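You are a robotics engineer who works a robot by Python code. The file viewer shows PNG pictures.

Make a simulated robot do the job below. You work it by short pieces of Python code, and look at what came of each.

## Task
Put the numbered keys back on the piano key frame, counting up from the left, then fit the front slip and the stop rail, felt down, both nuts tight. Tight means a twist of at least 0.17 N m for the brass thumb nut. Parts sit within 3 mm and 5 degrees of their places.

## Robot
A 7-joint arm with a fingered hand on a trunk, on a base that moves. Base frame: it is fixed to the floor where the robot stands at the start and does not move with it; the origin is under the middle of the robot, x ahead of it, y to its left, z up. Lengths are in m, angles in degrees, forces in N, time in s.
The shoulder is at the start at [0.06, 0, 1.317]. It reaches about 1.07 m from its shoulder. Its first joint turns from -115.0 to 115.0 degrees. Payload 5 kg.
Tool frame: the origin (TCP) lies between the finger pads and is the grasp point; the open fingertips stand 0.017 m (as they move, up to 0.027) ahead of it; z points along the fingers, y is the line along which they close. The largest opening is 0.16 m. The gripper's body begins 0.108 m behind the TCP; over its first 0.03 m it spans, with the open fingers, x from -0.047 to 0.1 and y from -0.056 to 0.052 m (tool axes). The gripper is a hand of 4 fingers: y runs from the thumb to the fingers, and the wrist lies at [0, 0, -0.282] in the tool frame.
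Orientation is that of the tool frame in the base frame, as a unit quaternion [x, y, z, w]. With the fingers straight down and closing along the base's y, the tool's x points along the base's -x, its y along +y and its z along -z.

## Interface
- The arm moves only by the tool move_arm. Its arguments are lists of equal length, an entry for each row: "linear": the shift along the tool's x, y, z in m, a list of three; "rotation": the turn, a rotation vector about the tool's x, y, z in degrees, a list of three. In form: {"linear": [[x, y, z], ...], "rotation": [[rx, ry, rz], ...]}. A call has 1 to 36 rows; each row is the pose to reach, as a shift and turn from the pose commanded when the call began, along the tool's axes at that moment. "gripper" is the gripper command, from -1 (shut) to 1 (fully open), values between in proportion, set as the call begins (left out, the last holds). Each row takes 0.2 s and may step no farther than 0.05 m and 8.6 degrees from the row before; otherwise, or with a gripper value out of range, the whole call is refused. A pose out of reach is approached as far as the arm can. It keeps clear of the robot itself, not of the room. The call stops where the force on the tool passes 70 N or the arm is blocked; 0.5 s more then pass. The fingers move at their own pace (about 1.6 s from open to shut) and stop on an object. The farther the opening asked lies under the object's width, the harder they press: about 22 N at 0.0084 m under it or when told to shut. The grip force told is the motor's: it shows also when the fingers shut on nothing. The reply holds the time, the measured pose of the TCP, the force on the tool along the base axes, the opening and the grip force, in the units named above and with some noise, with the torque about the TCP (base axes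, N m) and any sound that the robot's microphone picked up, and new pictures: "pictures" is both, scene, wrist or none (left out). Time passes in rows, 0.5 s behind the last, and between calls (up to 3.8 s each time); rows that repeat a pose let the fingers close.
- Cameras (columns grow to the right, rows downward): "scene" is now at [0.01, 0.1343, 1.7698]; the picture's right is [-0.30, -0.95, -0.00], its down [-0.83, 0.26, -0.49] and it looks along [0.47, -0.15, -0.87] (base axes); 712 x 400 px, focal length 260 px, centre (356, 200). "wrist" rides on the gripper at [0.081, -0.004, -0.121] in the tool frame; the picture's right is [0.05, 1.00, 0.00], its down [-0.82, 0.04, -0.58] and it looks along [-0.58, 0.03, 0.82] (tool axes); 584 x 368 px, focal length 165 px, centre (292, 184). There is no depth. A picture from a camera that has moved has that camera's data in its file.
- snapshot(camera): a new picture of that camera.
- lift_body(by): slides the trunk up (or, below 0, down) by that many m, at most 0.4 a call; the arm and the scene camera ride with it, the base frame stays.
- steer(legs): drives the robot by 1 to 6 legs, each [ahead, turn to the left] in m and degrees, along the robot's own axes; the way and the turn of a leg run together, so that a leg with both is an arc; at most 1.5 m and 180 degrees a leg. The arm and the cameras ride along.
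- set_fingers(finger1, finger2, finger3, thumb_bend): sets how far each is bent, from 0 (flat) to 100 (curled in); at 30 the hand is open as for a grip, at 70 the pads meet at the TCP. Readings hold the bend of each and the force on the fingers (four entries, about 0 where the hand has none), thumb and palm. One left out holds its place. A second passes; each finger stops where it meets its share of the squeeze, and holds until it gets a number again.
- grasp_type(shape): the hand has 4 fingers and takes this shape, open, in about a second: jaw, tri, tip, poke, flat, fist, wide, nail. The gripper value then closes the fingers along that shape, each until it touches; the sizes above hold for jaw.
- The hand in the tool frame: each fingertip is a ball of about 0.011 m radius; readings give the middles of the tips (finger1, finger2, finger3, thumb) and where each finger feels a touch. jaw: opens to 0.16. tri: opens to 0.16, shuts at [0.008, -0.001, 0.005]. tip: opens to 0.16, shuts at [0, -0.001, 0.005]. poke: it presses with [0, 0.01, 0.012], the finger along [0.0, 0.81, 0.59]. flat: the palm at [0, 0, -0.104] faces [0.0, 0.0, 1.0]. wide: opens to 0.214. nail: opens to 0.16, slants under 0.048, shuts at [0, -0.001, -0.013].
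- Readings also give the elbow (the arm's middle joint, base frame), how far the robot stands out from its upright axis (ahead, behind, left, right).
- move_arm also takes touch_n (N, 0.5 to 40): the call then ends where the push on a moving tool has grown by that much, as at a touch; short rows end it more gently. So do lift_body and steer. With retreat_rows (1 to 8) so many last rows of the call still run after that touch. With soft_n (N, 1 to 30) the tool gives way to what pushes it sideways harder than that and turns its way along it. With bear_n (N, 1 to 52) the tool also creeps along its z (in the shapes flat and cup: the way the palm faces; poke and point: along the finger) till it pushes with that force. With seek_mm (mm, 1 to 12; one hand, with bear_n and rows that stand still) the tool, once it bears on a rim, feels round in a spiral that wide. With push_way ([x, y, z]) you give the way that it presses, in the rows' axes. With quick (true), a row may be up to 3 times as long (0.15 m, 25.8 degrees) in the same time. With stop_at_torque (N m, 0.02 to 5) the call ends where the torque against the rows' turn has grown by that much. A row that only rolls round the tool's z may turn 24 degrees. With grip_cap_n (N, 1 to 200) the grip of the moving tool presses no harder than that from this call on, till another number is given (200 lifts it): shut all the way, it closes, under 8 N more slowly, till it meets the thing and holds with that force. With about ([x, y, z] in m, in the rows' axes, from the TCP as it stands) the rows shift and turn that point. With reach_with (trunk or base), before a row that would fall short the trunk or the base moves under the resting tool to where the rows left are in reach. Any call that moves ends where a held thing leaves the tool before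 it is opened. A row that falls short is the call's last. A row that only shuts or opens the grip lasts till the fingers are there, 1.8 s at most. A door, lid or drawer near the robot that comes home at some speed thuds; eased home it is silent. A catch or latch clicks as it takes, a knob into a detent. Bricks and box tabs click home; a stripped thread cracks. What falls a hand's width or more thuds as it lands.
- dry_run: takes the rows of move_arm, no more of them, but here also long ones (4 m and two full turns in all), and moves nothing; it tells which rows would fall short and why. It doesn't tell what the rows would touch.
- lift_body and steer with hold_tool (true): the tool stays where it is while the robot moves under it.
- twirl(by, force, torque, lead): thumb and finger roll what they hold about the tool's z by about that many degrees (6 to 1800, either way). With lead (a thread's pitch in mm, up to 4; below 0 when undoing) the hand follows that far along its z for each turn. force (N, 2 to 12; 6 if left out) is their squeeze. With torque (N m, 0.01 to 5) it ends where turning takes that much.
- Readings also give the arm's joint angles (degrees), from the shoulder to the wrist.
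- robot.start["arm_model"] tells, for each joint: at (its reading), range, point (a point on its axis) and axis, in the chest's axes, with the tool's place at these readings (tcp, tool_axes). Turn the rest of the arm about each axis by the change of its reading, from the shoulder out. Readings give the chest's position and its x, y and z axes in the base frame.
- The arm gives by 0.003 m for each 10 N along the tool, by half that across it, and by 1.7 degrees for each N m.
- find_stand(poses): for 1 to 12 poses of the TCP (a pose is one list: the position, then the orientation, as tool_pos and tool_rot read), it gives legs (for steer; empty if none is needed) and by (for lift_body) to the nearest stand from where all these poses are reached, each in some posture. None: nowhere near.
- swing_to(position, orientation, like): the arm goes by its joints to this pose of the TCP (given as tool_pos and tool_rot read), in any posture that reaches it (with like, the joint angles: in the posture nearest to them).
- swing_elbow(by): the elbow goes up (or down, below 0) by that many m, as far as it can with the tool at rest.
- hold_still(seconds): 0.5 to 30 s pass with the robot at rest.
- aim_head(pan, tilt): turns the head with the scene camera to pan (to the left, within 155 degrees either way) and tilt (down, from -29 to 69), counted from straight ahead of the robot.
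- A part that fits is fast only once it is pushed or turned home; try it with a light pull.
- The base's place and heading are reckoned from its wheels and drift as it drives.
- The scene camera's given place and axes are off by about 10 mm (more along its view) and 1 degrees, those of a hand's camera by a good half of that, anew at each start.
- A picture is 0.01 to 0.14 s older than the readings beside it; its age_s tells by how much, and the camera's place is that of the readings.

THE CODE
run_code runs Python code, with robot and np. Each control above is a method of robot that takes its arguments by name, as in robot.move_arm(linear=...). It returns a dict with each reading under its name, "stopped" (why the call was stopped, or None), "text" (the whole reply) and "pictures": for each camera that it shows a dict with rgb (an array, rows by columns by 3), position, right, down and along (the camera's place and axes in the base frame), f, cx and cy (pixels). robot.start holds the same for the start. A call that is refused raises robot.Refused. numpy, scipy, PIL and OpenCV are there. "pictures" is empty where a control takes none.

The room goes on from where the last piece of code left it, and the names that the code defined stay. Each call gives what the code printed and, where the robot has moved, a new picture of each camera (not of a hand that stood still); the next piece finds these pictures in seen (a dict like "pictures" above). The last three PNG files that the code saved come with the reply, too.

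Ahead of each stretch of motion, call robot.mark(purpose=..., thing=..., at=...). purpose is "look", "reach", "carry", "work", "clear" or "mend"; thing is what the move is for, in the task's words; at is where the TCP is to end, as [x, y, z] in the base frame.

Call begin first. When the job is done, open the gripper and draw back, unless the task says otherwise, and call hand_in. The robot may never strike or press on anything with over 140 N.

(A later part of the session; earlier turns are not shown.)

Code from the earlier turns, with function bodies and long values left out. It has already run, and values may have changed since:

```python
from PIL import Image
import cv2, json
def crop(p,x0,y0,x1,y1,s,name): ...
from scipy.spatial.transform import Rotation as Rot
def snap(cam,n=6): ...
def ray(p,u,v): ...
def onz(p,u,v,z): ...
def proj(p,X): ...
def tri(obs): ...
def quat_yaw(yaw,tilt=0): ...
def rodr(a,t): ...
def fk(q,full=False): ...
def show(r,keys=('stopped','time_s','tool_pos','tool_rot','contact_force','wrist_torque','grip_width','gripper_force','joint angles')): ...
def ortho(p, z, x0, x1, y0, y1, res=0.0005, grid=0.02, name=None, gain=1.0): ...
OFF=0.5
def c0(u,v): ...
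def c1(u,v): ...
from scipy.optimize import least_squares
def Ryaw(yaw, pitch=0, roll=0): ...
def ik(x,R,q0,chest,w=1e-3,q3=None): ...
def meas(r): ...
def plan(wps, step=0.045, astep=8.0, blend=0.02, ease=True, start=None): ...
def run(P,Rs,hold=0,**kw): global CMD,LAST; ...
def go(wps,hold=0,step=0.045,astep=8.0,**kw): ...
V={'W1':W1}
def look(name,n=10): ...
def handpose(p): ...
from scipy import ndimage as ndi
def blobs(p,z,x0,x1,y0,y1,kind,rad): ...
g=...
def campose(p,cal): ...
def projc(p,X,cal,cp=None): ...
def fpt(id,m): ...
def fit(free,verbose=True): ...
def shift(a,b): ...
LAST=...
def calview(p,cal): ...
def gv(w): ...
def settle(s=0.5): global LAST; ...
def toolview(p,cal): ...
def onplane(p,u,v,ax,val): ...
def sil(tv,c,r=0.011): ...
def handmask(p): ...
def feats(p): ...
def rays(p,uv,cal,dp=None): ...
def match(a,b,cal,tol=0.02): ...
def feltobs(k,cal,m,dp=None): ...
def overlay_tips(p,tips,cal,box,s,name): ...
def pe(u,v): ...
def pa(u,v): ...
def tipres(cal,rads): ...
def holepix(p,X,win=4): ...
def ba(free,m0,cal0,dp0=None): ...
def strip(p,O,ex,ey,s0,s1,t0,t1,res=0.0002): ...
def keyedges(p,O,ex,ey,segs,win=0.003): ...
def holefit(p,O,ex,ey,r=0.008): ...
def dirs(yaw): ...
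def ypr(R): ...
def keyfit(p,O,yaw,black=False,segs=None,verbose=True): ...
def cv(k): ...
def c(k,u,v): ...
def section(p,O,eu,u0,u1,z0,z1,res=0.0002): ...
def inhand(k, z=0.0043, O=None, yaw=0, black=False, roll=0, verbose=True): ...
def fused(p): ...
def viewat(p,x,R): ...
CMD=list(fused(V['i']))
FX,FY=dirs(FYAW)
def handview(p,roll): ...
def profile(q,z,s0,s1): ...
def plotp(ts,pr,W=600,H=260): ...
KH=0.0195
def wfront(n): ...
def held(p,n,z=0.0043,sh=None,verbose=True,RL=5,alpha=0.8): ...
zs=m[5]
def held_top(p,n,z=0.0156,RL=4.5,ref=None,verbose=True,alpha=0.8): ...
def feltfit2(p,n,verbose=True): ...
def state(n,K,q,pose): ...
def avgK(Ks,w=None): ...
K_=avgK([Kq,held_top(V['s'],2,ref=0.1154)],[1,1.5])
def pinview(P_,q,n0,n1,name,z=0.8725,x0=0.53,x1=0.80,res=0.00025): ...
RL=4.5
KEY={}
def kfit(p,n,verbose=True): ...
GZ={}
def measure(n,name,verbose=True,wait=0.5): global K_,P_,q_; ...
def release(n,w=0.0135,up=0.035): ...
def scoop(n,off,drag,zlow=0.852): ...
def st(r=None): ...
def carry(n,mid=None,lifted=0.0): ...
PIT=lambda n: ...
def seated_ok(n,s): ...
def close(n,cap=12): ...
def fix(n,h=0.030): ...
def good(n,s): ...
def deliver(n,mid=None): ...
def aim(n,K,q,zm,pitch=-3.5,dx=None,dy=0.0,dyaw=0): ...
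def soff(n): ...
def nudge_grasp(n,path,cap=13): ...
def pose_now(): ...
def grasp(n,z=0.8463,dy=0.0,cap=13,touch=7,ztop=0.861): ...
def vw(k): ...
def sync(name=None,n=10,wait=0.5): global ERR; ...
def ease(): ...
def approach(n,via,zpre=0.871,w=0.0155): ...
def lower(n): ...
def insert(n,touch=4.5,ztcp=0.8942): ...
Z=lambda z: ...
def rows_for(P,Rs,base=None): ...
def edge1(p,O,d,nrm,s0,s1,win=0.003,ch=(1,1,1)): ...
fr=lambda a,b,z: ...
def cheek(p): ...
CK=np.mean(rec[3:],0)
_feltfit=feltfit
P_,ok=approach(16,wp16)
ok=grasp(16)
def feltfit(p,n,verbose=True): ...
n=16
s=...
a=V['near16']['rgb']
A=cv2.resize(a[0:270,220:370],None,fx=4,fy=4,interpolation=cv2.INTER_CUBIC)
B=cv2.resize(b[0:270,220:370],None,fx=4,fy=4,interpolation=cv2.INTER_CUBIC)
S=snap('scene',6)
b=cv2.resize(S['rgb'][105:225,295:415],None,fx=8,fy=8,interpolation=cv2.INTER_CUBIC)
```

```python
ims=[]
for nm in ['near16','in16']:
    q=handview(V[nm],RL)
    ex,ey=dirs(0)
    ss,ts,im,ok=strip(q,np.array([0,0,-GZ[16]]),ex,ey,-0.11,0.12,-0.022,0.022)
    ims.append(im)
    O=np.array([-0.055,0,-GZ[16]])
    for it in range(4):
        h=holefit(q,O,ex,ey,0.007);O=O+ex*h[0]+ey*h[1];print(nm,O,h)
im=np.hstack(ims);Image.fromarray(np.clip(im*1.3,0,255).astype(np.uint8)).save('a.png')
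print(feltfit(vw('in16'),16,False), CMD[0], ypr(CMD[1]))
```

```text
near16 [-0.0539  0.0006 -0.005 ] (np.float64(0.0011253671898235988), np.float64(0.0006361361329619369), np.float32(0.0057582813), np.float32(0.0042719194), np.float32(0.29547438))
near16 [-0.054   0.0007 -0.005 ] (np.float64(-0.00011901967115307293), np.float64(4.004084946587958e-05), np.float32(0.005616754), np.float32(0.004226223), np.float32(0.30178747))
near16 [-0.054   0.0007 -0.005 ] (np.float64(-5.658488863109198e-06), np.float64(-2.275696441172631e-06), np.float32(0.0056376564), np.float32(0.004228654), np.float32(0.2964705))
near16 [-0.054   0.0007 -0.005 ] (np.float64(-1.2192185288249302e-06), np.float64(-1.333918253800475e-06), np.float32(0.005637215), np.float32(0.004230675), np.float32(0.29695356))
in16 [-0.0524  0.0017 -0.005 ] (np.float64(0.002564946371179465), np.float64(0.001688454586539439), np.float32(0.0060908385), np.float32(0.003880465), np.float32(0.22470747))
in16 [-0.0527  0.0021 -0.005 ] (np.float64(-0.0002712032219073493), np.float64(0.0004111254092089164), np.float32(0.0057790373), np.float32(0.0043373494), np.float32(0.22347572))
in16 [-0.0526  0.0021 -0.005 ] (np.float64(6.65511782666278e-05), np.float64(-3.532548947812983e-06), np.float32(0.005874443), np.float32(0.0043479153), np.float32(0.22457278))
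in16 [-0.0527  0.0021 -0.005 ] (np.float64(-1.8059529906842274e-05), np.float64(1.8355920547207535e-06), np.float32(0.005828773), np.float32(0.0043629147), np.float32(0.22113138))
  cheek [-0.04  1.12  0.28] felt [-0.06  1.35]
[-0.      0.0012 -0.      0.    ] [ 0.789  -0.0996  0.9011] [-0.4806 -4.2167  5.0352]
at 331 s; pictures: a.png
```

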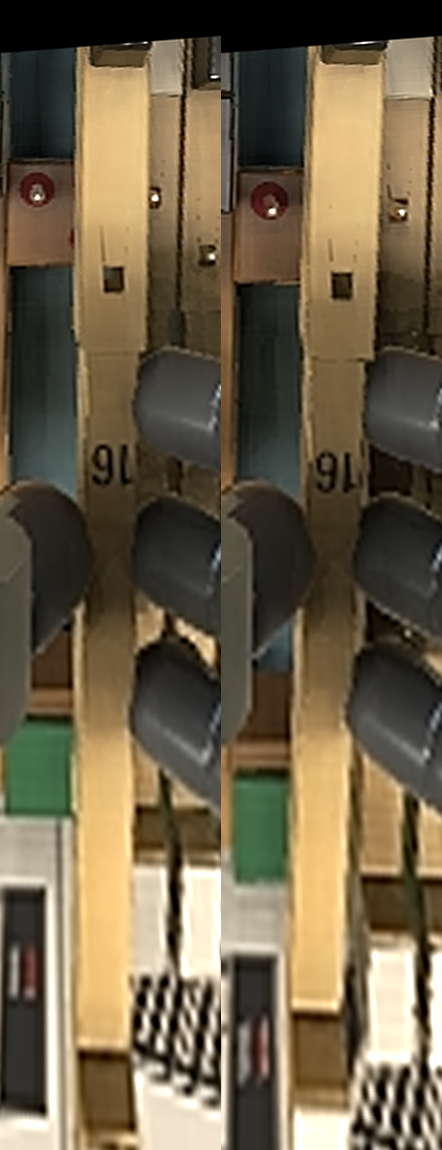

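```python
def xform(q,Rv,t):
    # camera expressed in a frame in which the key is back at its reference pose: X_ref = Rv^-1 (X - t)
    q=dict(q);Ri=Rv.inv()
    q['position']=Ri.apply(np.array(q['position'])-t)
    for k in('right','down','along'): q[k]=Ri.apply(q[k])
    return q
ex,ey=dirs(0)
q0=handview(V['near16'],RL);q1=handview(V['in16'],RL)
def patch(q): return strip(q,np.array([0,0,-GZ[16]]),ex,ey,-0.095,0.104,-0.0065,0.0075)
ss,ts,i0,ok0=patch(q0)
M=np.zeros(i0.shape[:2],bool)
M[(ss>-0.095)&(ss<-0.036)]=True;M[:,(ts<-0.0045)|(ts>0.0075)]=False
M2=((ss>-0.035)&(ss<-0.012))[:,None]&((ts>-0.004)&(ts<0.004))[None,:]
M3=((ss>0.06)&(ss<0.104))[:,None]&((ts>-0.0065)&(ts<0.003))[None,:]
M=M|M2|M3
def hp(im): 
    L=np.log(im.mean(2)+15);return ndi.gaussian_filter(L,1.5)-ndi.gaussian_filter(L,14)
h0=hp(i0)
def cost(x):
    q=xform(q1,Rot.from_euler('ZYX',[x[0],x[1],0],degrees=True),np.array([x[2],x[3],x[4]])/1000)
    return (hp(patch(q)[2])-h0)[M][::3]
r=least_squares(cost,[-1.2,3.4,0,0.2,0],diff_step=None,x_scale=1,method='trf',jac='3-point',loss='soft_l1',f_scale=0.1,max_nfev=40) if False else None
from scipy.optimize import minimize
r=minimize(lambda x:np.abs(cost(x)).mean(),[-1.2,3.4,0,0.2,0],method='Nelder-Mead',options=dict(initial_simplex=np.array([-1.2,3.4,0,0.2,0])+np.vstack([np.zeros(5),np.eye(5)*0.4]),xatol=0.01,fatol=1e-5,maxfev=500))
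print(r.x,r.fun)
x=r.x;q=xform(q1,Rot.from_euler('ZYX',[x[0],x[1],0],degrees=True),np.array(x[2:])/1000)
ims=[strip(qq,np.array([0,0,-GZ[16]]),ex,ey,-0.11,0.12,-0.022,0.022)[2] for qq in(q0,q)]
Image.fromarray(np.clip(np.hstack(ims)*1.3,0,255).astype(np.uint8)).save('a.png')
```

```text
code95:18: RuntimeWarning: invalid value encountered in log
  L=np.log(im.mean(2)+15);return ndi.gaussian_filter(L,1.5)-ndi.gaussian_filter(L,14)
[-1.2  3.4  0.   0.2  0. ] nan
at 331 s; pictures: a.png
```

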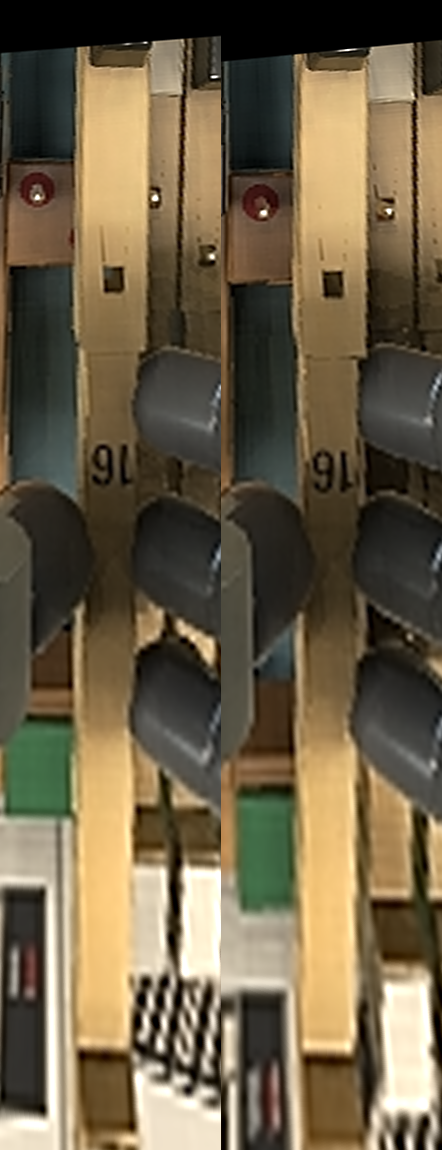

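```python
def hp(im): 
    L=np.log(np.clip(im.mean(2),0,None)+15);return ndi.gaussian_filter(L,1.5)-ndi.gaussian_filter(L,14)
h0=hp(i0)
x0=np.array([-1.0,3.3,0.6,0.2,0])
r=minimize(lambda x:np.abs(cost(x)).mean(),x0,method='Nelder-Mead',options=dict(initial_simplex=x0+np.vstack([np.zeros(5),np.eye(5)*0.4]),xatol=0.01,fatol=1e-5,maxfev=600))
print(r.x,r.fun);x=r.x
Rd=Rot.from_euler('ZYX',[x[0],x[1],0],degrees=True);td=np.array(x[2:])/1000
K0=held(V['near16'],16,z=GZ[16],RL=RL);Rv=Ryaw(0,0,RL)
K1=(Rv.inv().apply(Rd.apply(Rv.apply(K0[0]))+td),Rv.inv()*Rd*Rv*K0[1])
q_=feltfit(vw('in16'),16,False);state(16,K1,q_,CMD)
T,RT=aim(16,K1,q_,zs+0.0215,-1.0,dy=-0.0002);print(T,ypr(RT),CMD[0],ypr(CMD[1]))
T,RT=aim(16,K1,q_,zs+0.016,-4.5,dy=-0.0002);print(T,ypr(RT))
# where is key 15's edge?
p=vw('in16');im=ortho(p,0.8735,0.66,0.80,-0.135,-0.06,0.0002,0.01,'b.png',1.3)
```

```text
[-0.8354  3.466   1.0258  0.1666 -0.1196] 0.03305850178003311
held: hole s -54.0 top 0.69 bottom 0.54 yaw -0.67 roll -0.5 nR 20 20 nL 14 12 res -0.01 -0.11 -0.01 0.02 hole [5.6 4.2] 0.67
  cheek [-0.04  1.12  0.28] felt [-0.06  1.35]
  mouth vs pin: along -0.84 across -1.01 above seat 22.0 | yaw -0.96 pitch -0.74 roll 0.14 | front across 0.84, above rest 20.6
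[ 0.7905 -0.0979  0.9009] [ 0.4923 -4.4774  4.8915] [ 0.789  -0.0996  0.9011] [-0.4806 -4.2167  5.0352]
[ 0.7889 -0.0979  0.8986] [ 0.5022 -7.9762  4.8003]
at 331 s; pictures: b.png
```

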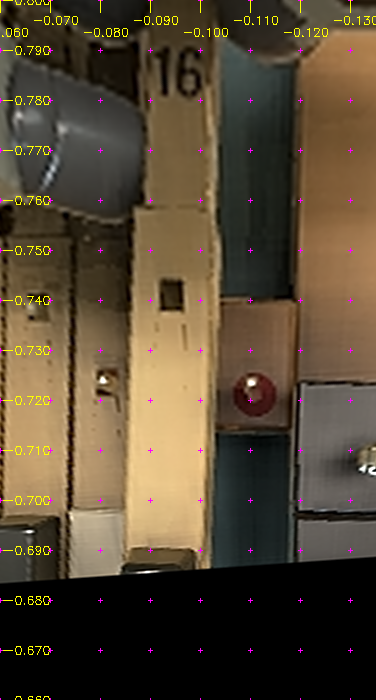

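```python
def held2(name,n,ref,x0,K0=None):
    q0=handview(V[ref],RL);q1=handview(V[name],RL);ex,ey=dirs(0)
    patch=lambda q:strip(q,np.array([0,0,-GZ[n]]),ex,ey,-0.095,0.104,-0.0065,0.0075)
    h0=hp(patch(q0)[2])
    def cost(x):
        q=xform(q1,Rot.from_euler('ZYX',[x[0],x[1],0],degrees=True),np.array([x[2],x[3],x[4]])/1000)
        return np.abs((hp(patch(q)[2])-h0)[M][::3]).mean()
    r=minimize(cost,x0,method='Nelder-Mead',options=dict(initial_simplex=x0+np.vstack([np.zeros(5),np.eye(5)*0.4]),xatol=0.01,fatol=1e-5,maxfev=600))
    x=r.x;print('in-hand change',np.round(x,2),round(r.fun,4))
    Rd=Rot.from_euler('ZYX',[x[0],x[1],0],degrees=True);td=np.array(x[2:])/1000;Rv=Ryaw(0,0,RL)
    return (Rv.inv().apply(Rd.apply(Rv.apply(K0[0]))+td),Rv.inv()*Rd*Rv*K0[1]),x
robot.mark(purpose='mend',thing='key 16',at=[0.79,-0.098,0.898])
go([aim(16,K1,q_,zs+0.0228,-0.2,dx=-0.0002,dy=-0.0005,dyaw=0.15)],step=0.002,astep=0.6,touch_n=5);st()
P_=sync('fix16',12,0.5);K1,xx=held2('fix16',16,'near16',x,K0);q_=feltfit(P_,16,False);s=state(16,K1,q_,CMD)
```

```text
t 332.2 [ 0.7918 -0.0971  0.9008] [ 0.9 -3.8  5.1] F [-0.3, 0.4, -1.0] w 0.0049 ff [4.1, 4.9, 4.6, 0.0, 13.7, 0.0]  touch: [[0.0312, 0.0052, 0.0058], [0.0002, 0.0038, 0.006], [-0.0295, 0.0029, 0.0059], [-0.0003, -0.005, 0.005]]
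hand [ 0.7917 -0.0978  0.9008] [ 0.87 -3.78  5.2 ] vs cmd [ 1.4  0.2 -0.7] [ 0.23 -0.1   0.29]
in-hand change [-0.75  3.49  0.89  0.15  0.04] 0.0383
  cheek [0.4  1.32 0.44] felt [0.43 1.37]
  mouth vs pin: along 1.08 across -0.59 above seat 22.2 | yaw 0.48 pitch -0.27 roll 0.29 | front across -1.51, above rest 21.7
at 333 s; pictures: scene, wrist
```

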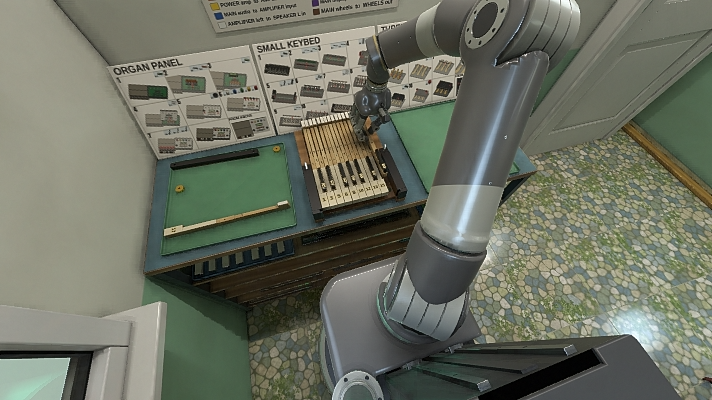

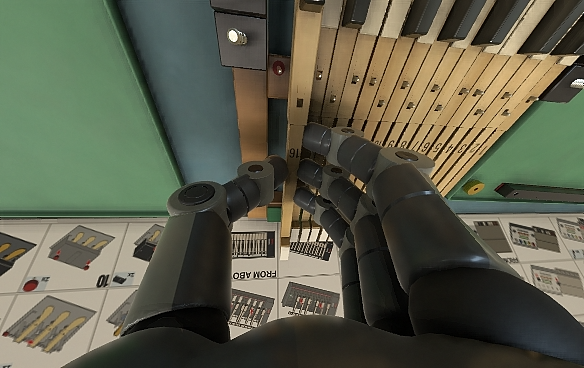

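```python
ease()
robot.mark(purpose='carry',thing='key 16',at=[0.789,-0.098,0.897])
wps=[aim(16,K1,q_,zs+0.0205,-1.6,dx=0.0,dy=-0.0003,dyaw=0.2),aim(16,K1,q_,zs+0.017,-3.2,dx=0.0,dy=-0.0002,dyaw=0.05),aim(16,K1,q_,zs+0.0142,-4.4,dx=0.0,dy=-0.0002,dyaw=0.0)]
print([(w[0],ypr(w[1])) for w in wps])
go(wps,step=0.003,astep=0.9,touch_n=4.5);st()
P_=sync('in16b',12,0.5);K1,xx=held2('in16b',16,'near16',xx,K0);q_=feltfit(P_,16,False);s=state(16,K1,q_,CMD);print(seated_ok(16,s))
```

```text
[(array([ 0.7906, -0.0977,  0.9003]), array([ 0.6105, -5.1011,  4.883 ])), (array([ 0.7898, -0.0977,  0.8983]), array([ 0.4646, -6.7007,  4.8437])), (array([ 0.7892, -0.0977,  0.8965]), array([ 0.4183, -7.9003,  4.8141]))]
t 334.1 [ 0.7886 -0.0976  0.8961] [ 0.5 -8.1  4.2] F [3.4, 0.5, 1.3] w 0.0044 ff [5.9, 4.2, 4.6, 0.0, 13.4, 0.1]  touch: [[0.0311, 0.0059, 0.0083], [-0.0003, 0.0039, 0.0061], [-0.0304, 0.0037, 0.006], [-0.0009, -0.0059, 0.0044]]
hand [ 0.7886 -0.0975  0.8966] [ 0.57 -8.01  4.32] vs cmd [-0.7  0.2  0. ] [ 0.16 -0.11 -0.5 ]
in-hand change [-0.78  3.1   0.89  0.14  0.47] 0.0443
  cheek [0.09 1.22 0.53] felt [-0.12  1.22]
  mouth vs pin: along 0.44 across -0.18 above seat 14.2 | yaw 0.10 pitch -4.91 roll -0.48 | front across -0.37, above rest 4.8
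True
at 335 s; pictures: scene, wrist
```

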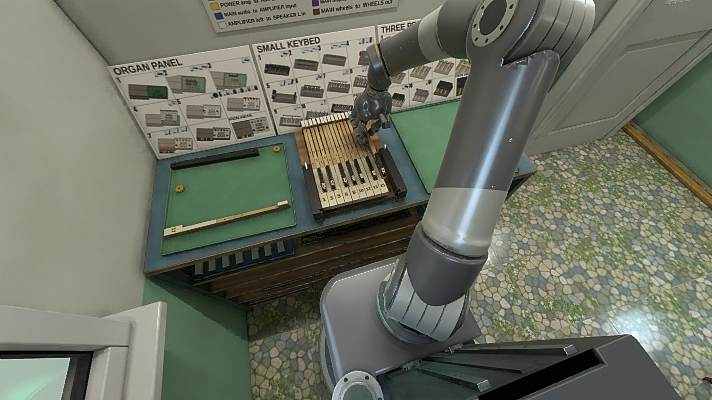

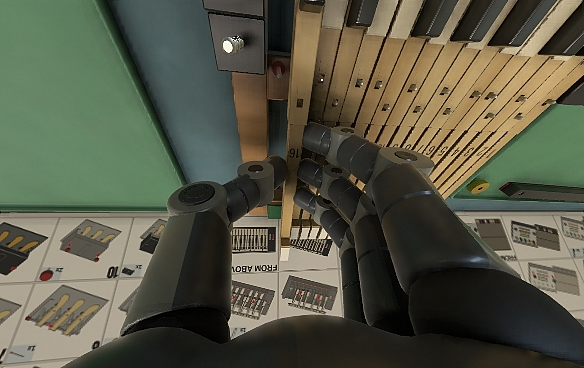

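```python
release(16)
```

```text
t 335.6 [ 0.7864 -0.0979  0.8959] [ 0.5 -7.9  4.2] F [0.4, 0.6, 0.5] w 0.0121 ff [0.2, 0.0, 0.0, 0.0, 0.0, 0.1]  mean force: [1.35, 0.35, 0.1]
hand [ 0.7878 -0.0982  0.9303] [ 0.61 -1.46  4.76] vs cmd [-0.8 -0.6 -1.3] [0.03 0.04 0.26]
  cheek [0.28 1.59 0.48] felt [0.32 1.64]
at 337 s; pictures: scene, wrist, a.png
```

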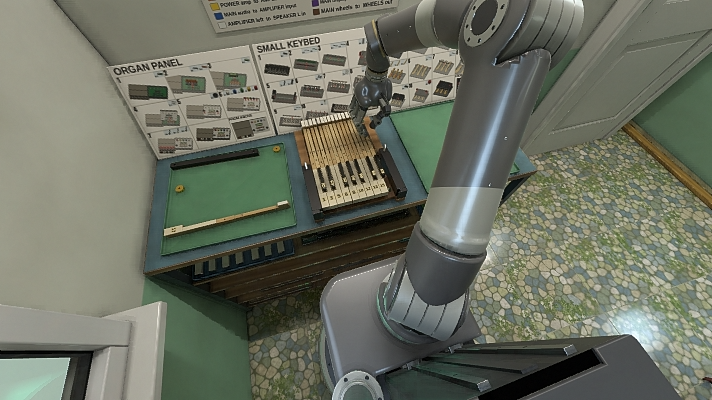

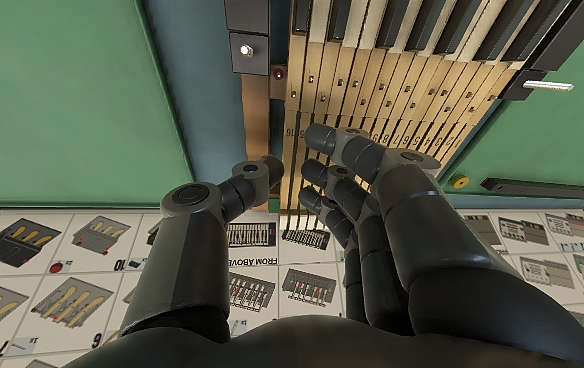

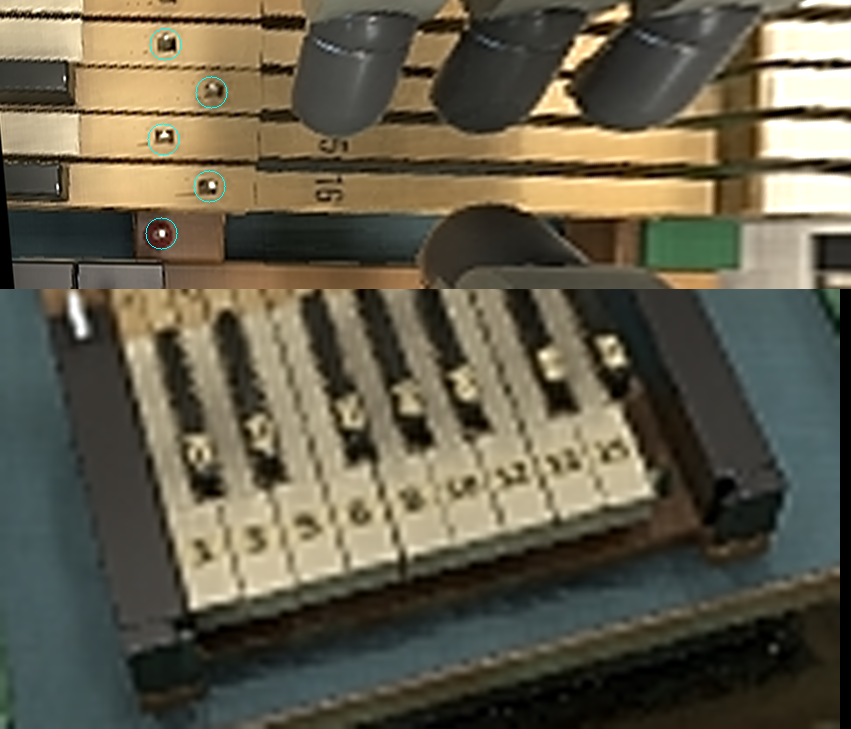

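```python
wp17=[((0.78,-0.04,0.95),Ryaw(-10,0,RL)),((0.64,0.28,0.94),Ryaw(-80,0,RL))]
O,yaw=KEY[17];ex,ey=dirs(yaw);G=O+ex*soff(17);R=Ryaw(yaw,0,RL)
P,Rs=plan(wp17+[((G[0],G[1],0.889),R),((G[0],G[1],0.846),R,0.02)],0.045,8.0)
L,Rr=rows_for(P,Rs)
print(robot.dry_run(linear=L,rotation=Rr)['text'])
```

```text
every row is in reach
fingertips at the last pose, as now bent (base frame): [[0.642, 0.377, 0.841], [0.641, 0.347, 0.841], [0.64, 0.317, 0.841], [0.604, 0.348, 0.841]]
at 337 s; pictures: scene, wrist
```

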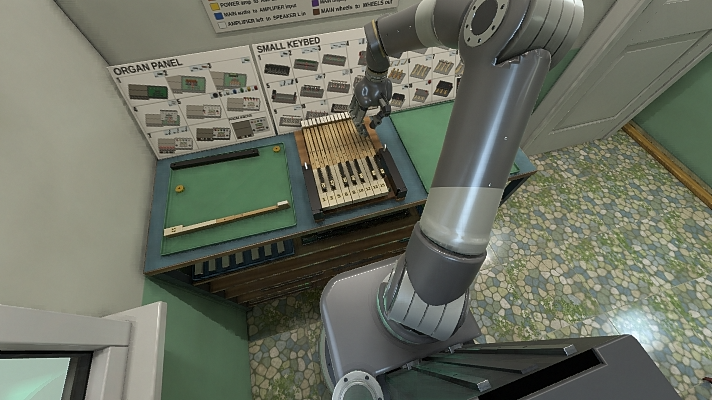

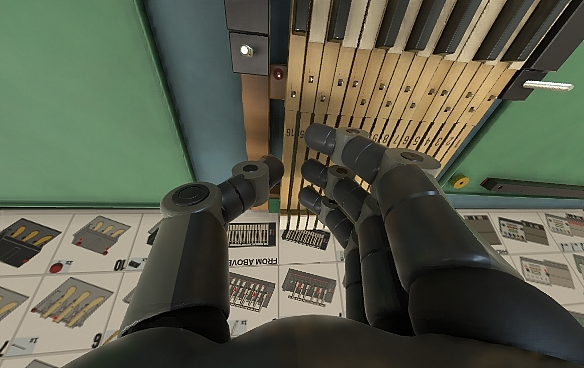

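```python
P_,ok=approach(17,wp17);print(ok)
if ok:
    ok=grasp(17);print(ok)
    if ok: s=carry(17)
```

```text
hand [0.6219 0.3452 0.8718] [-90.97   0.13   4.56] vs cmd [ 0.1 -0.8  0.8] [0.02 0.13 0.06]
key [0.6236 0.4146 0.8415] -91.0 {'n': (16, 36), 'rms': 0.24, 'wf': 13.13, 'wr': 10.24, 'hole': array([0.06, 5.43, 3.95]), 'dark': 0.28}
moved [ 0.5 -0.3  0. ] -0.01
True
t 342.0 [0.6248 0.347  0.846 ] [-90.9   0.    4.4] F [0.0, 0.0, -0.2] w 0.0134 ff [0.1, 0.0, 0.1, 0.0, 0.1, 0.0]  
hand [0.6254 0.3472 0.8457] [-90.96   0.07   4.44] vs cmd [ 3.   1.6 -0.6] [ 0.04  0.07 -0.06]
t 342.9 [0.6213 0.3454 0.8461] [-91.4  -0.4   4.5] F [0.6, 0.2, -0.6] w 0.0134 ff [0.0, 0.0, 0.0, 0.1, 0.0, 0.1]  
t 344.0 [0.6212 0.3452 0.8458] [-91.4  -0.3   4.4] F [0.1, 0.3, -0.2] w 0.0047 ff [4.4, 4.4, 4.2, 0.0, 13.0, 0.0]  mean force: [0.07, 0.09, 0.06] touch: [[0.0306, 0.0053, 0.0062], [-0.0006, 0.0048, 0.0064], [-0.0303, 0.0053, 0.0062], [0.0002, -0.0061, 0.0054]]
hand [0.6219 0.3453 0.8458] [-91.29  -0.19   4.44] vs cmd [-1.  -0.6 -0.4] [-0.29 -0.19 -0.06]
depth 0.0043
True
held: hole s -69.9 top 0.33 bottom 1.03 yaw 0.06 roll 2.0 nR 21 21 nL 15 12 res -0.08 0.04 0.02 -0.09 hole [5.5 4. ] 0.13
t 348.5 [ 0.7931 -0.1136  0.9308] [-1.  -4.1  4.9] F [-0.6, -0.4, -1.0] w 0.0047 ff [4.2, 4.0, 4.3, 0.0, 12.6, 0.0]  touch: [[0.0294, 0.0056, 0.0065], [-0.0002, 0.0059, 0.0056], [-0.0301, 0.0046, 0.0061], [-0.0003, -0.0057, 0.0045]]
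hand [ 0.7928 -0.1123  0.9306] [-1.01 -4.09  4.85] vs cmd [1.2 0.6 1.2] [ 0.   -0.19 -0.15]
held: hole s -69.9 top 0.24 bottom 0.23 yaw 0.05 roll -0.0 nR 20 21 nL 9 12 res -0.05 -0.0 0.11 -0.15 hole [5.4 4.3] 0.27
  cheek [0.37 1.73 0.47] felt None
  frame [0.4  1.73 0.  ] 0.0
  mouth vs pin: along 1.37 across -0.76 above seat 48.0 | yaw 0.02 pitch -4.09 roll 0.34 | front across -0.82, above rest 37.4
at 349 s; pictures: scene, wrist
```

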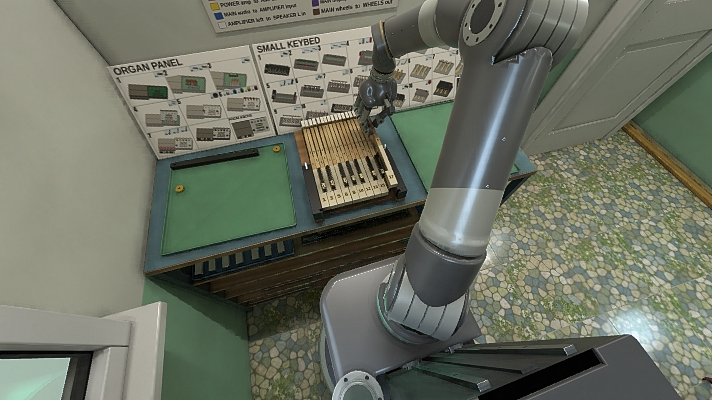

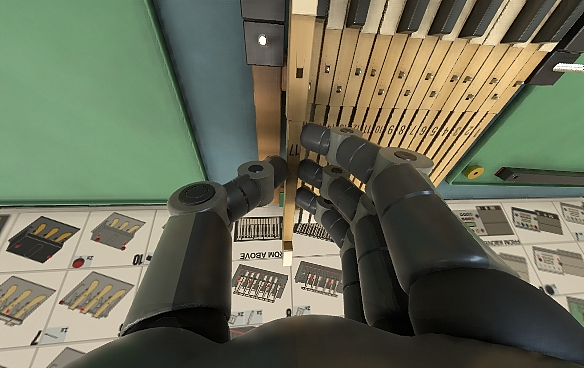

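```python
n=17
ease()
go([aim(n,K_,q_,zs+0.040,PIT(n),dx=-0.0002,dy=-0.0007),aim(n,K_,q_,zs+0.0325,PIT(n),dx=-0.0003,dy=-0.0006)],step=0.005);st();s=measure(n,'near%d'%n)
print(good(n,s))
```

```text
t 350.1 [ 0.7896 -0.1113  0.914 ] [-1.  -4.   4.9] F [0.0, 0.5, -0.7] w 0.0047 ff [4.2, 4.0, 4.5, 0.0, 12.7, 0.0]  touch: [[0.0297, 0.0051, 0.0058], [0.0001, 0.0054, 0.0058], [-0.0304, 0.0043, 0.0055], [0.0002, -0.0063, 0.0054]]
hand [ 0.7912 -0.1112  0.9151] [-1.05 -4.09  4.82] vs cmd [-0.1  0.7  0.2] [-0.02 -0.19  0.31]
held: hole s -69.9 top 0.24 bottom 0.27 yaw 0.05 roll 0.1 nR 21 20 nL 14 12 res -0.16 -0.02 0.05 -0.06 hole [5.4 4.3] 0.27
  cheek [-0.51  1.7   0.38] felt None
  frame [-0.49  1.71  0.  ] 0.0
  mouth vs pin: along 0.67 across 0.34 above seat 32.5 | yaw -0.02 pitch -4.09 roll 0.42 | front across 0.39, above rest 22.0
True
at 351 s; pictures: scene, wrist
```

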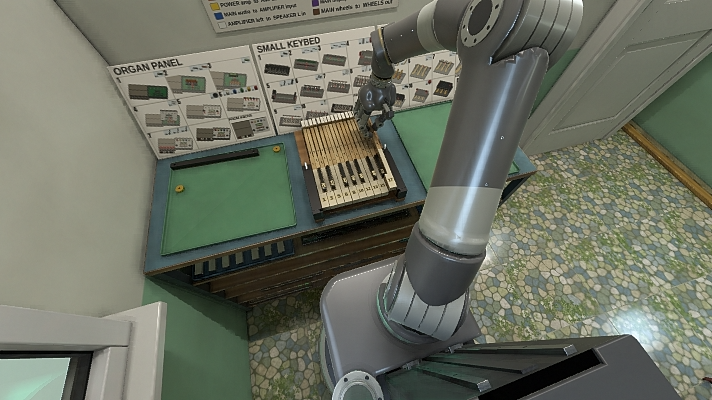

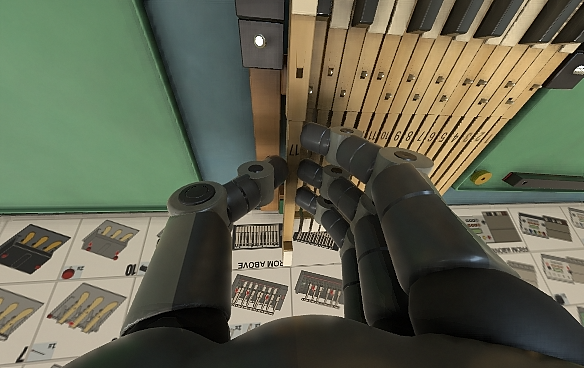

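```python
pitch=PIT(n);ztcp=0.8942
zend=ztcp-GZ[n]-KH-soff(n)*np.sin(np.radians(-pitch))-zs
go([aim(n,K_,q_,zs+0.0322,pitch,dy=-0.0005,dyaw=0.12),aim(n,K_,q_,zs+0.0275,pitch,dy=-0.0004,dyaw=0.12),aim(n,K_,q_,zs+zend,pitch,dy=-0.0003)],step=0.003,astep=0.4,touch_n=4.5);st()
s=measure(n,'in%d'%n);print(seated_ok(n,s))
if seated_ok(n,s): release(n)
```

```text
t 352.7 [ 0.7903 -0.1119  0.894 ] [-0.9 -3.4  4.5] F [-0.1, 0.2, -0.8] w 0.0047 ff [4.2, 4.1, 4.5, 0.0, 12.8, 0.1]  touch: [[0.0305, 0.0056, 0.0065], [-0.0004, 0.0052, 0.0054], [-0.0301, 0.0046, 0.0055], [-0.0004, -0.0054, 0.0048]]
hand [ 0.7909 -0.1119  0.8949] [-1.01 -3.47  4.5 ] vs cmd [-0.1 -0.2  0.7] [0.03 0.43 0.1 ]
held: hole s -69.9 top 0.36 bottom 0.65 yaw -0.10 roll 0.8 nR 17 19 nL 15 12 res -0.18 -0.06 0.1 -0.12 hole [5.4 4.4] 0.42
  cheek [-0.28  1.29  0.13] felt None
  frame [-0.25  1.29  0.  ] 0.0
  mouth vs pin: along -0.16 across 0.25 above seat 13.1 | yaw -0.12 pitch -3.47 roll 0.85 | front across 0.55, above rest 4.1
True
t 354.1 [ 0.7904 -0.112   0.8943] [-0.9 -3.4  4.5] F [0.6, 0.3, -0.8] w 0.0115 ff [0.0, 0.0, 0.0, 0.0, 0.0, 0.0]  mean force: [0.17, 0.07, -0.35]
hand [ 0.7917 -0.1117  0.9298] [-1.   -1.64  4.24] vs cmd [ 0.8  0.2 -0.2] [ 0.   -0.14 -0.26]
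  cheek [0.17 1.92 0.59] felt None
at 355 s; pictures: scene, wrist, a.png
```

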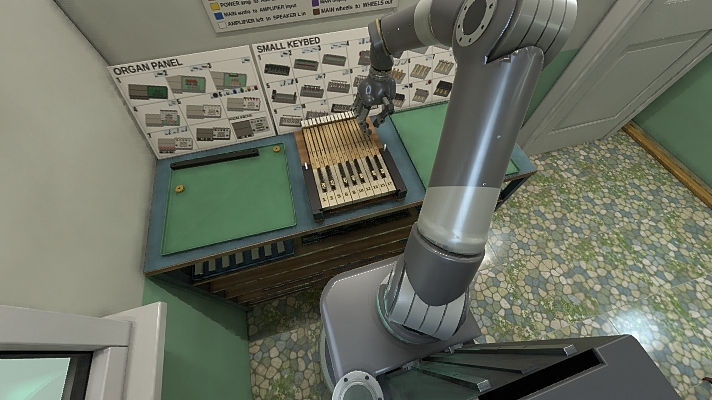

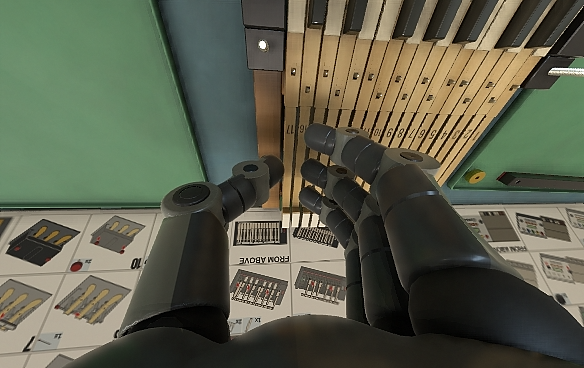

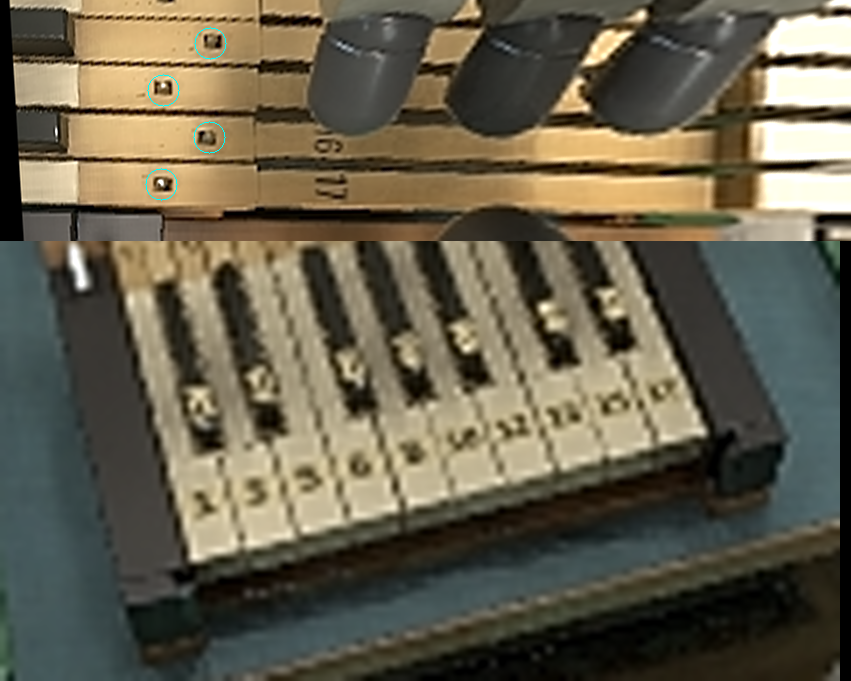

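```python
print([ (k,np.round(V[k]['position'],3).tolist()) for k in V if not k[:3] in('gri','nea','low','ove') and not k.startswith('in')])
def tile(names,fn,sc=1.0,cols=2):
    ims=[]
    for k in names:
        im=np.clip(V[k]['rgb'],0,255).astype(np.uint8).copy()
        im=cv2.resize(im,(int(584*sc),int(368*sc)),interpolation=cv2.INTER_CUBIC)
        cv2.putText(im,k,(5,20),cv2.FONT_HERSHEY_SIMPLEX,0.7,(255,255,0),2);ims.append(im)
    while len(ims)%cols: ims.append(np.zeros_like(ims[0]))
    Image.fromarray(np.vstack([np.hstack(ims[i:i+cols]) for i in range(0,len(ims),cols)])).save(fn)
tile(['r','s','t','u','c','d2'],'a.png',1.2)
tile(['n','o','q','pre6','sc6','sc14'],'b.png',1.2)
```

```text
[('W1', [0.502, -0.491, 1.184]), ('a', [0.619, -0.244, 1.119]), ('b', [0.637, -0.064, 1.081]), ('c', [0.59, 0.064, 1.071]), ('d', [0.639, 0.266, 1.079]), ('d2', [0.638, 0.265, 1.079]), ('e', [0.749, 0.43, 1.012]), ('f', [0.752, 0.419, 0.985]), ('g', [0.75, 0.42, 0.967]), ('h', [0.751, 0.42, 0.967]), ('i', [0.745, 0.421, 1.015]), ('j', [0.706, 0.097, 1.04]), ('k', [0.708, 0.097, 1.027]), ('l', [0.708, 0.099, 1.01]), ('m', [0.714, 0.096, 1.028]), ('n', [0.508, -0.372, 1.005]), ('o', [0.505, -0.365, 0.984]), ('p', [0.505, -0.367, 0.978]), ('q', [0.504, -0.367, 1.029]), ('r', [0.573, 0.081, 1.04]), ('s', [0.57, 0.085, 1.037]), ('t', [0.57, 0.083, 1.009]), ('u', [0.57, 0.083, 1.053]), ('pre3', [0.572, 0.429, 0.991]), ('out3', [0.709, 0.071, 1.045]), ('pre4', [0.782, 0.416, 0.995]), ('sc4', [0.766, 0.417, 0.977]), ('out4', [0.71, 0.056, 1.048]), ('pre5', [0.696, -0.469, 0.986]), ('lift5', [0.69, -0.461, 0.986]), ('slip5', [0.69, -0.461, 0.986]), ('sc5', [0.691, -0.461, 0.966]), ('out5', [0.709, 0.04, 1.048]), ('pre6', [0.699, -0.517, 0.986]), ('hook', [0.697, -0.489, 0.981]), ('hook2',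 [0.695, -0.463, 0.982]), ('sc6', [0.7, -0.517, 0.965]), ('out6', [0.708, 0.028, 1.046]), ('pre13', [0.697, -0.384, 0.992]), ('pre7', [0.692, -0.423, 0.988]), ('out7', [0.71, 0.013, 1.046]), ('pre8', [0.671, 0.427, 0.995]), ('sc8', [0.678, 0.426, 0.965]), ('out8', [0.704, 0.001, 1.047]), ('pre9', [0.636, 0.422, 0.992]), ('sc9', [0.657, 0.428, 0.976]), ('out9', [0.706, -0.015, 1.049]), ('pre10', [0.701, -0.332, 0.989]), ('sc10', [0.699, -0.335, 0.966]), ('out10', [0.707, -0.027, 1.047]), ('pre11', [0.691, -0.479, 0.989]), ('sc11', [0.69, -0.474, 0.965]), ('out11', [0.705, -0.041, 1.047]), ('pre12', [0.812, 0.415, 0.987]), ('out12', [0.705, -0.053, 1.046]), ('out13', [0.71, -0.066, 1.046]), ('pre14', [0.636, -0.265, 0.992]), ('tmp', [0.638, -0.26, 0.975]), ('sc14', [0.639, -0.282, 0.975]), ('out14', [0.707, -0.081, 1.046]), ('pre15', [0.751, -0.3, 0.99]), ('out15', [0.707, -0.097, 1.045]), ('pre16', [0.743, 0.311, 0.991]), ('fix16', [0.704, -0.115, 1.015]), ('out16', [0.704, -0.114, 1.047]), ('pre17', [0.609, 0.425, 0.992]), ('out17', [0.707, -0.124, 1.047])]
at 355 s; pictures: a.png, b.png
```

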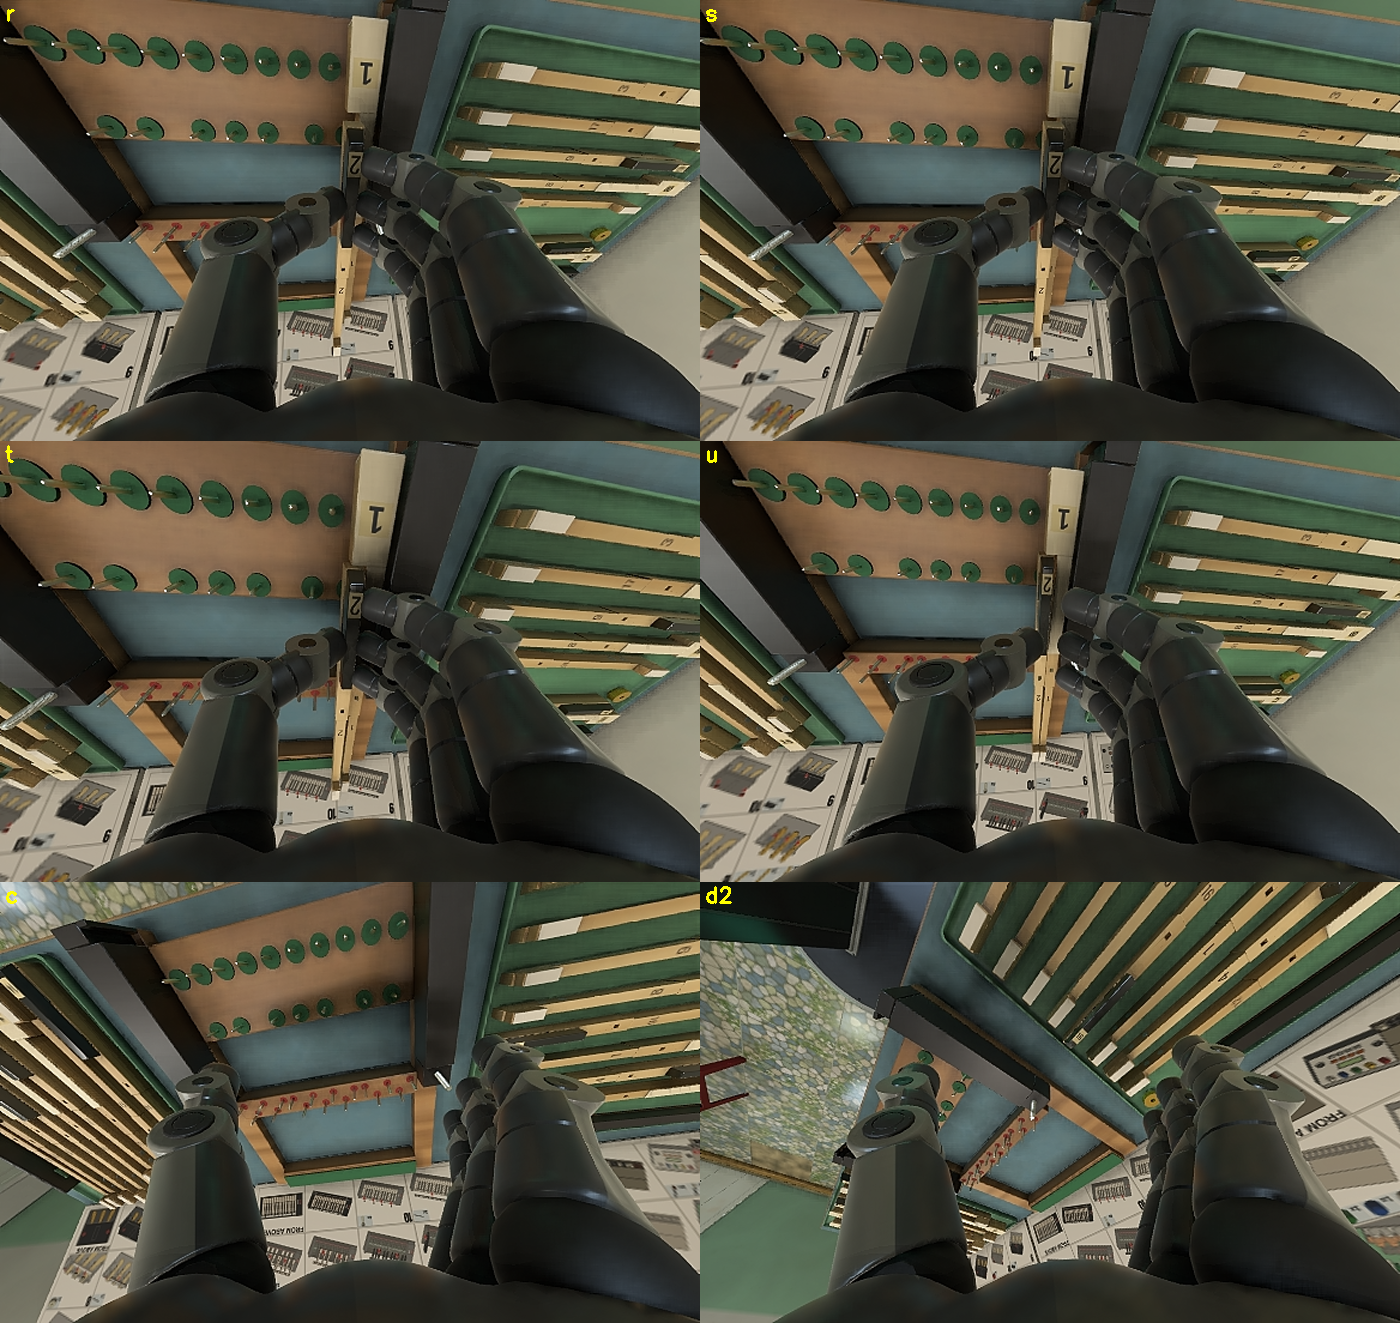

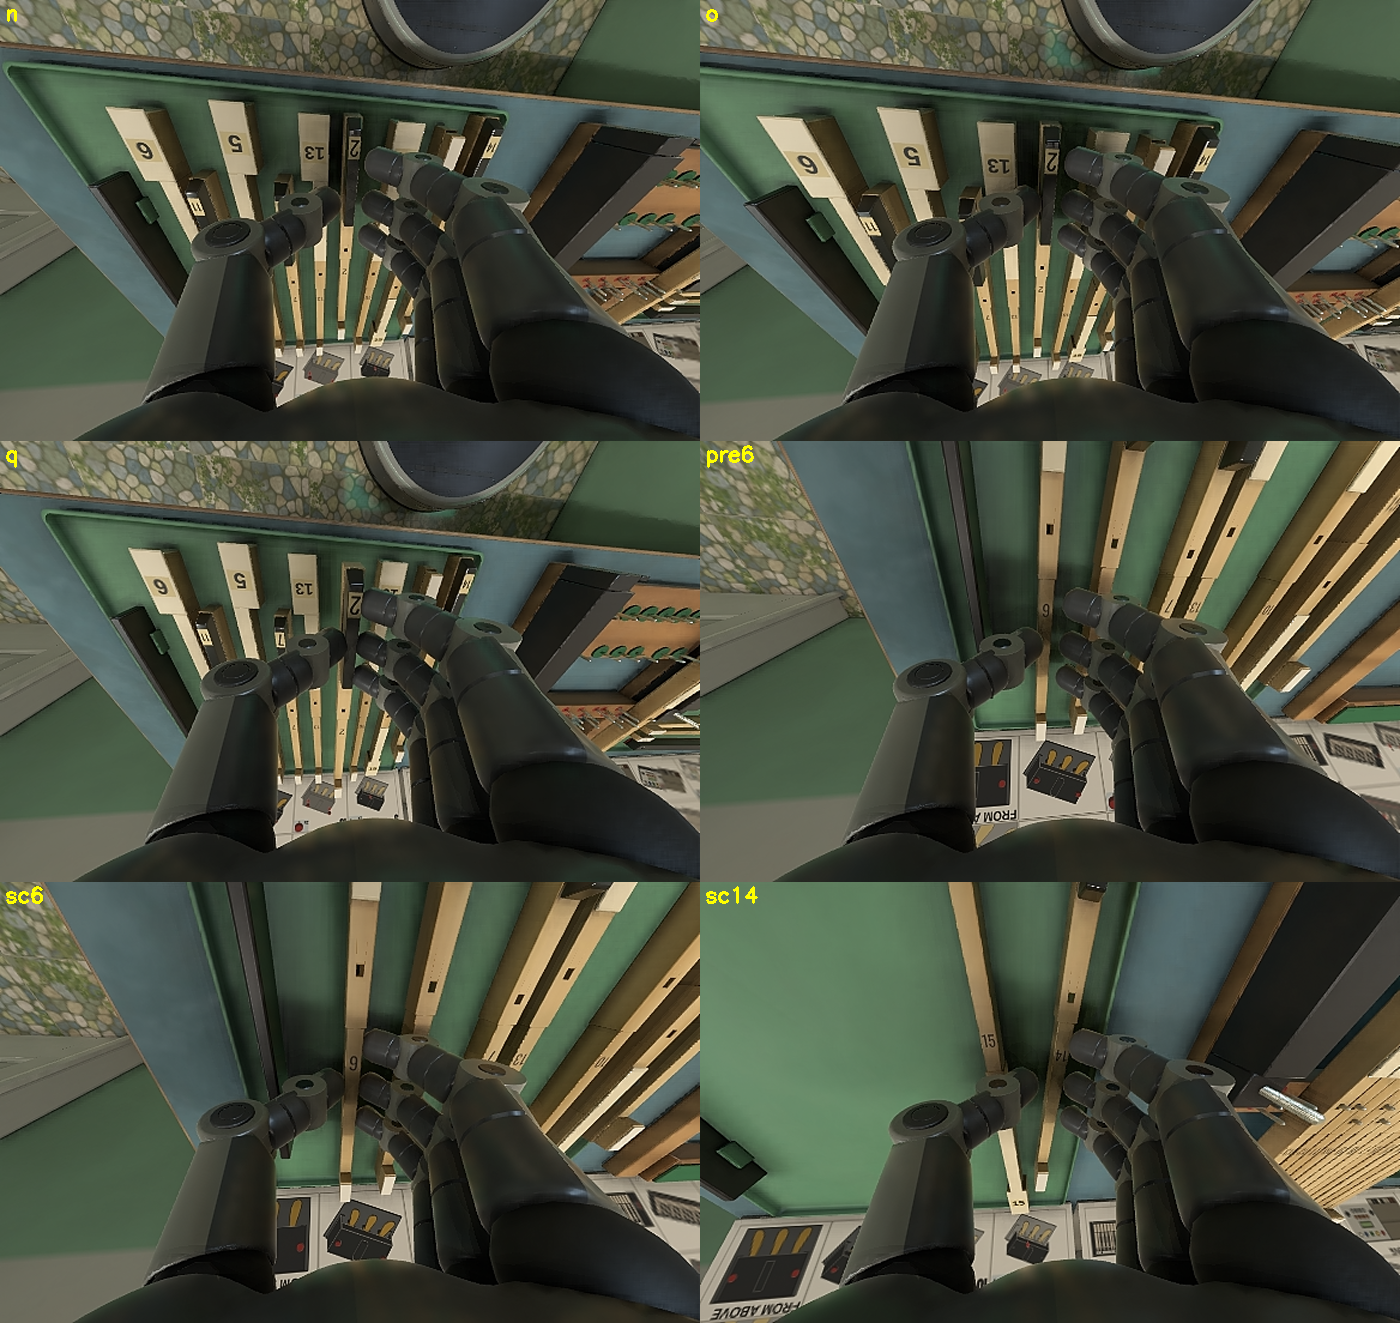

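```python
def zoom(p,X,r=40,sc=6,gam=0.55,lab=''):
    uv=proj(p,np.array(X,float));im=p['f32']
    Mx=np.array([[sc,0,-(uv[0]-OFF-r)*sc],[0,sc,-(uv[1]-OFF-r)*sc]],float)
    o=cv2.warpAffine(im,Mx,(2*r*sc,2*r*sc),flags=cv2.INTER_CUBIC)
    o=(255*(np.clip(o,0,255)/255)**gam).astype(np.uint8).copy()
    cv2.putText(o,lab+' %d,%d'%(uv[0]-r,uv[1]-r),(5,20),cv2.FONT_HERSHEY_SIMPLEX,0.6,(255,255,0),2);return o
def grid(ims,fn,cols=3):
    ims=list(ims)
    while len(ims)%cols: ims.append(np.zeros_like(ims[0]))
    Image.fromarray(np.vstack([np.hstack(ims[i:i+cols]) for i in range(0,len(ims),cols)])).save(fn)
SL=(0.546,0.125,0.87);SR=(0.542,-0.122,0.87)
ims=[zoom(vw(k),SL,lab=k+' L') for k in['u','t','c']]+[zoom(vw(k),SR,lab=k+' R') for k in['q','c','n']]+[zoom(vw('d2'),SL,lab='d2 L'),zoom(vw('a'),SR,lab='a R'),zoom(vw('W1'),SR,lab='W1 R')]
grid(ims,'a.png')
S=snap('scene',24);
im=S['f32'][175:230,300:415];im=cv2.resize(im,None,fx=12,fy=12,interpolation=cv2.INTER_CUBIC)
im2=cv2.resize(S['f32'][95:170,455:520],None,fx=10,fy=10,interpolation=cv2.INTER_CUBIC)
g=lambda o:(255*(np.clip(o,0,255)/255)**0.55).astype(np.uint8)
Image.fromarray(g(im)).save('b.png');Image.fromarray(g(im2)).save('c.png')
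```

```text
Traceback (most recent call last):
  File "code105", line 12, in <module>
    ims=[zoom(vw(k),SL,lab=k+' L') for k in['u','t','c']]+[zoom(vw(k),SR,lab=k+' R') for k in['q','c','n']]+[zoom(vw('d2'),SL,lab='d2 L'),zoom(vw('a'),SR,lab='a R'),zoom(vw('W1'),SR,lab='W1 R')]
                                                                                                                                                                          ~~^^^^^^
  File "code80", line 2, in vw
    def vw(k): return viewat(V[k],*V[k].get('pose',None) or fused(V[k]))
                                                            ~~~~~^^^^^^
  File "code28", line 4, in fused
    rd=p['read'];x,R=handpose(p);xm,Rm=meas(rd);xf,Rf=fk(np.array(rd['joint angles']));A=np.array(rd['chest axes'])
       ~^^^^^^^^
KeyError: 'read'
at 355 s; pictures: none, as the robot has not moved
```

```python
def VW(k): return cv(k) if k in('W1','a','b','c','d2','e') else vw(k)
ims=[zoom(VW(k),SL,lab=k+' L') for k in['u','t','c']]+[zoom(VW(k),SR,lab=k+' R') for k in['q','c','n']]+[zoom(VW('d2'),SL,lab='d2 L'),zoom(VW('a'),SR,lab='a R'),zoom(VW('W1'),SR,lab='W1 R')]
grid(ims,'a.png')
S=snap('scene',24);
im=S['f32'][175:230,300:415];im=cv2.resize(im,None,fx=12,fy=12,interpolation=cv2.INTER_CUBIC)
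im2=cv2.resize(S['f32'][95:170,455:520],None,fx=10,fy=10,interpolation=cv2.INTER_CUBIC)
g=lambda o:(255*(np.clip(o,0,255)/255)**0.55).astype(np.uint8)
Image.fromarray(g(im)).save('b.png');Image.fromarray(g(im2)).save('c.png')
```

```text
at 355 s; pictures: a.png, b.png, c.png
```

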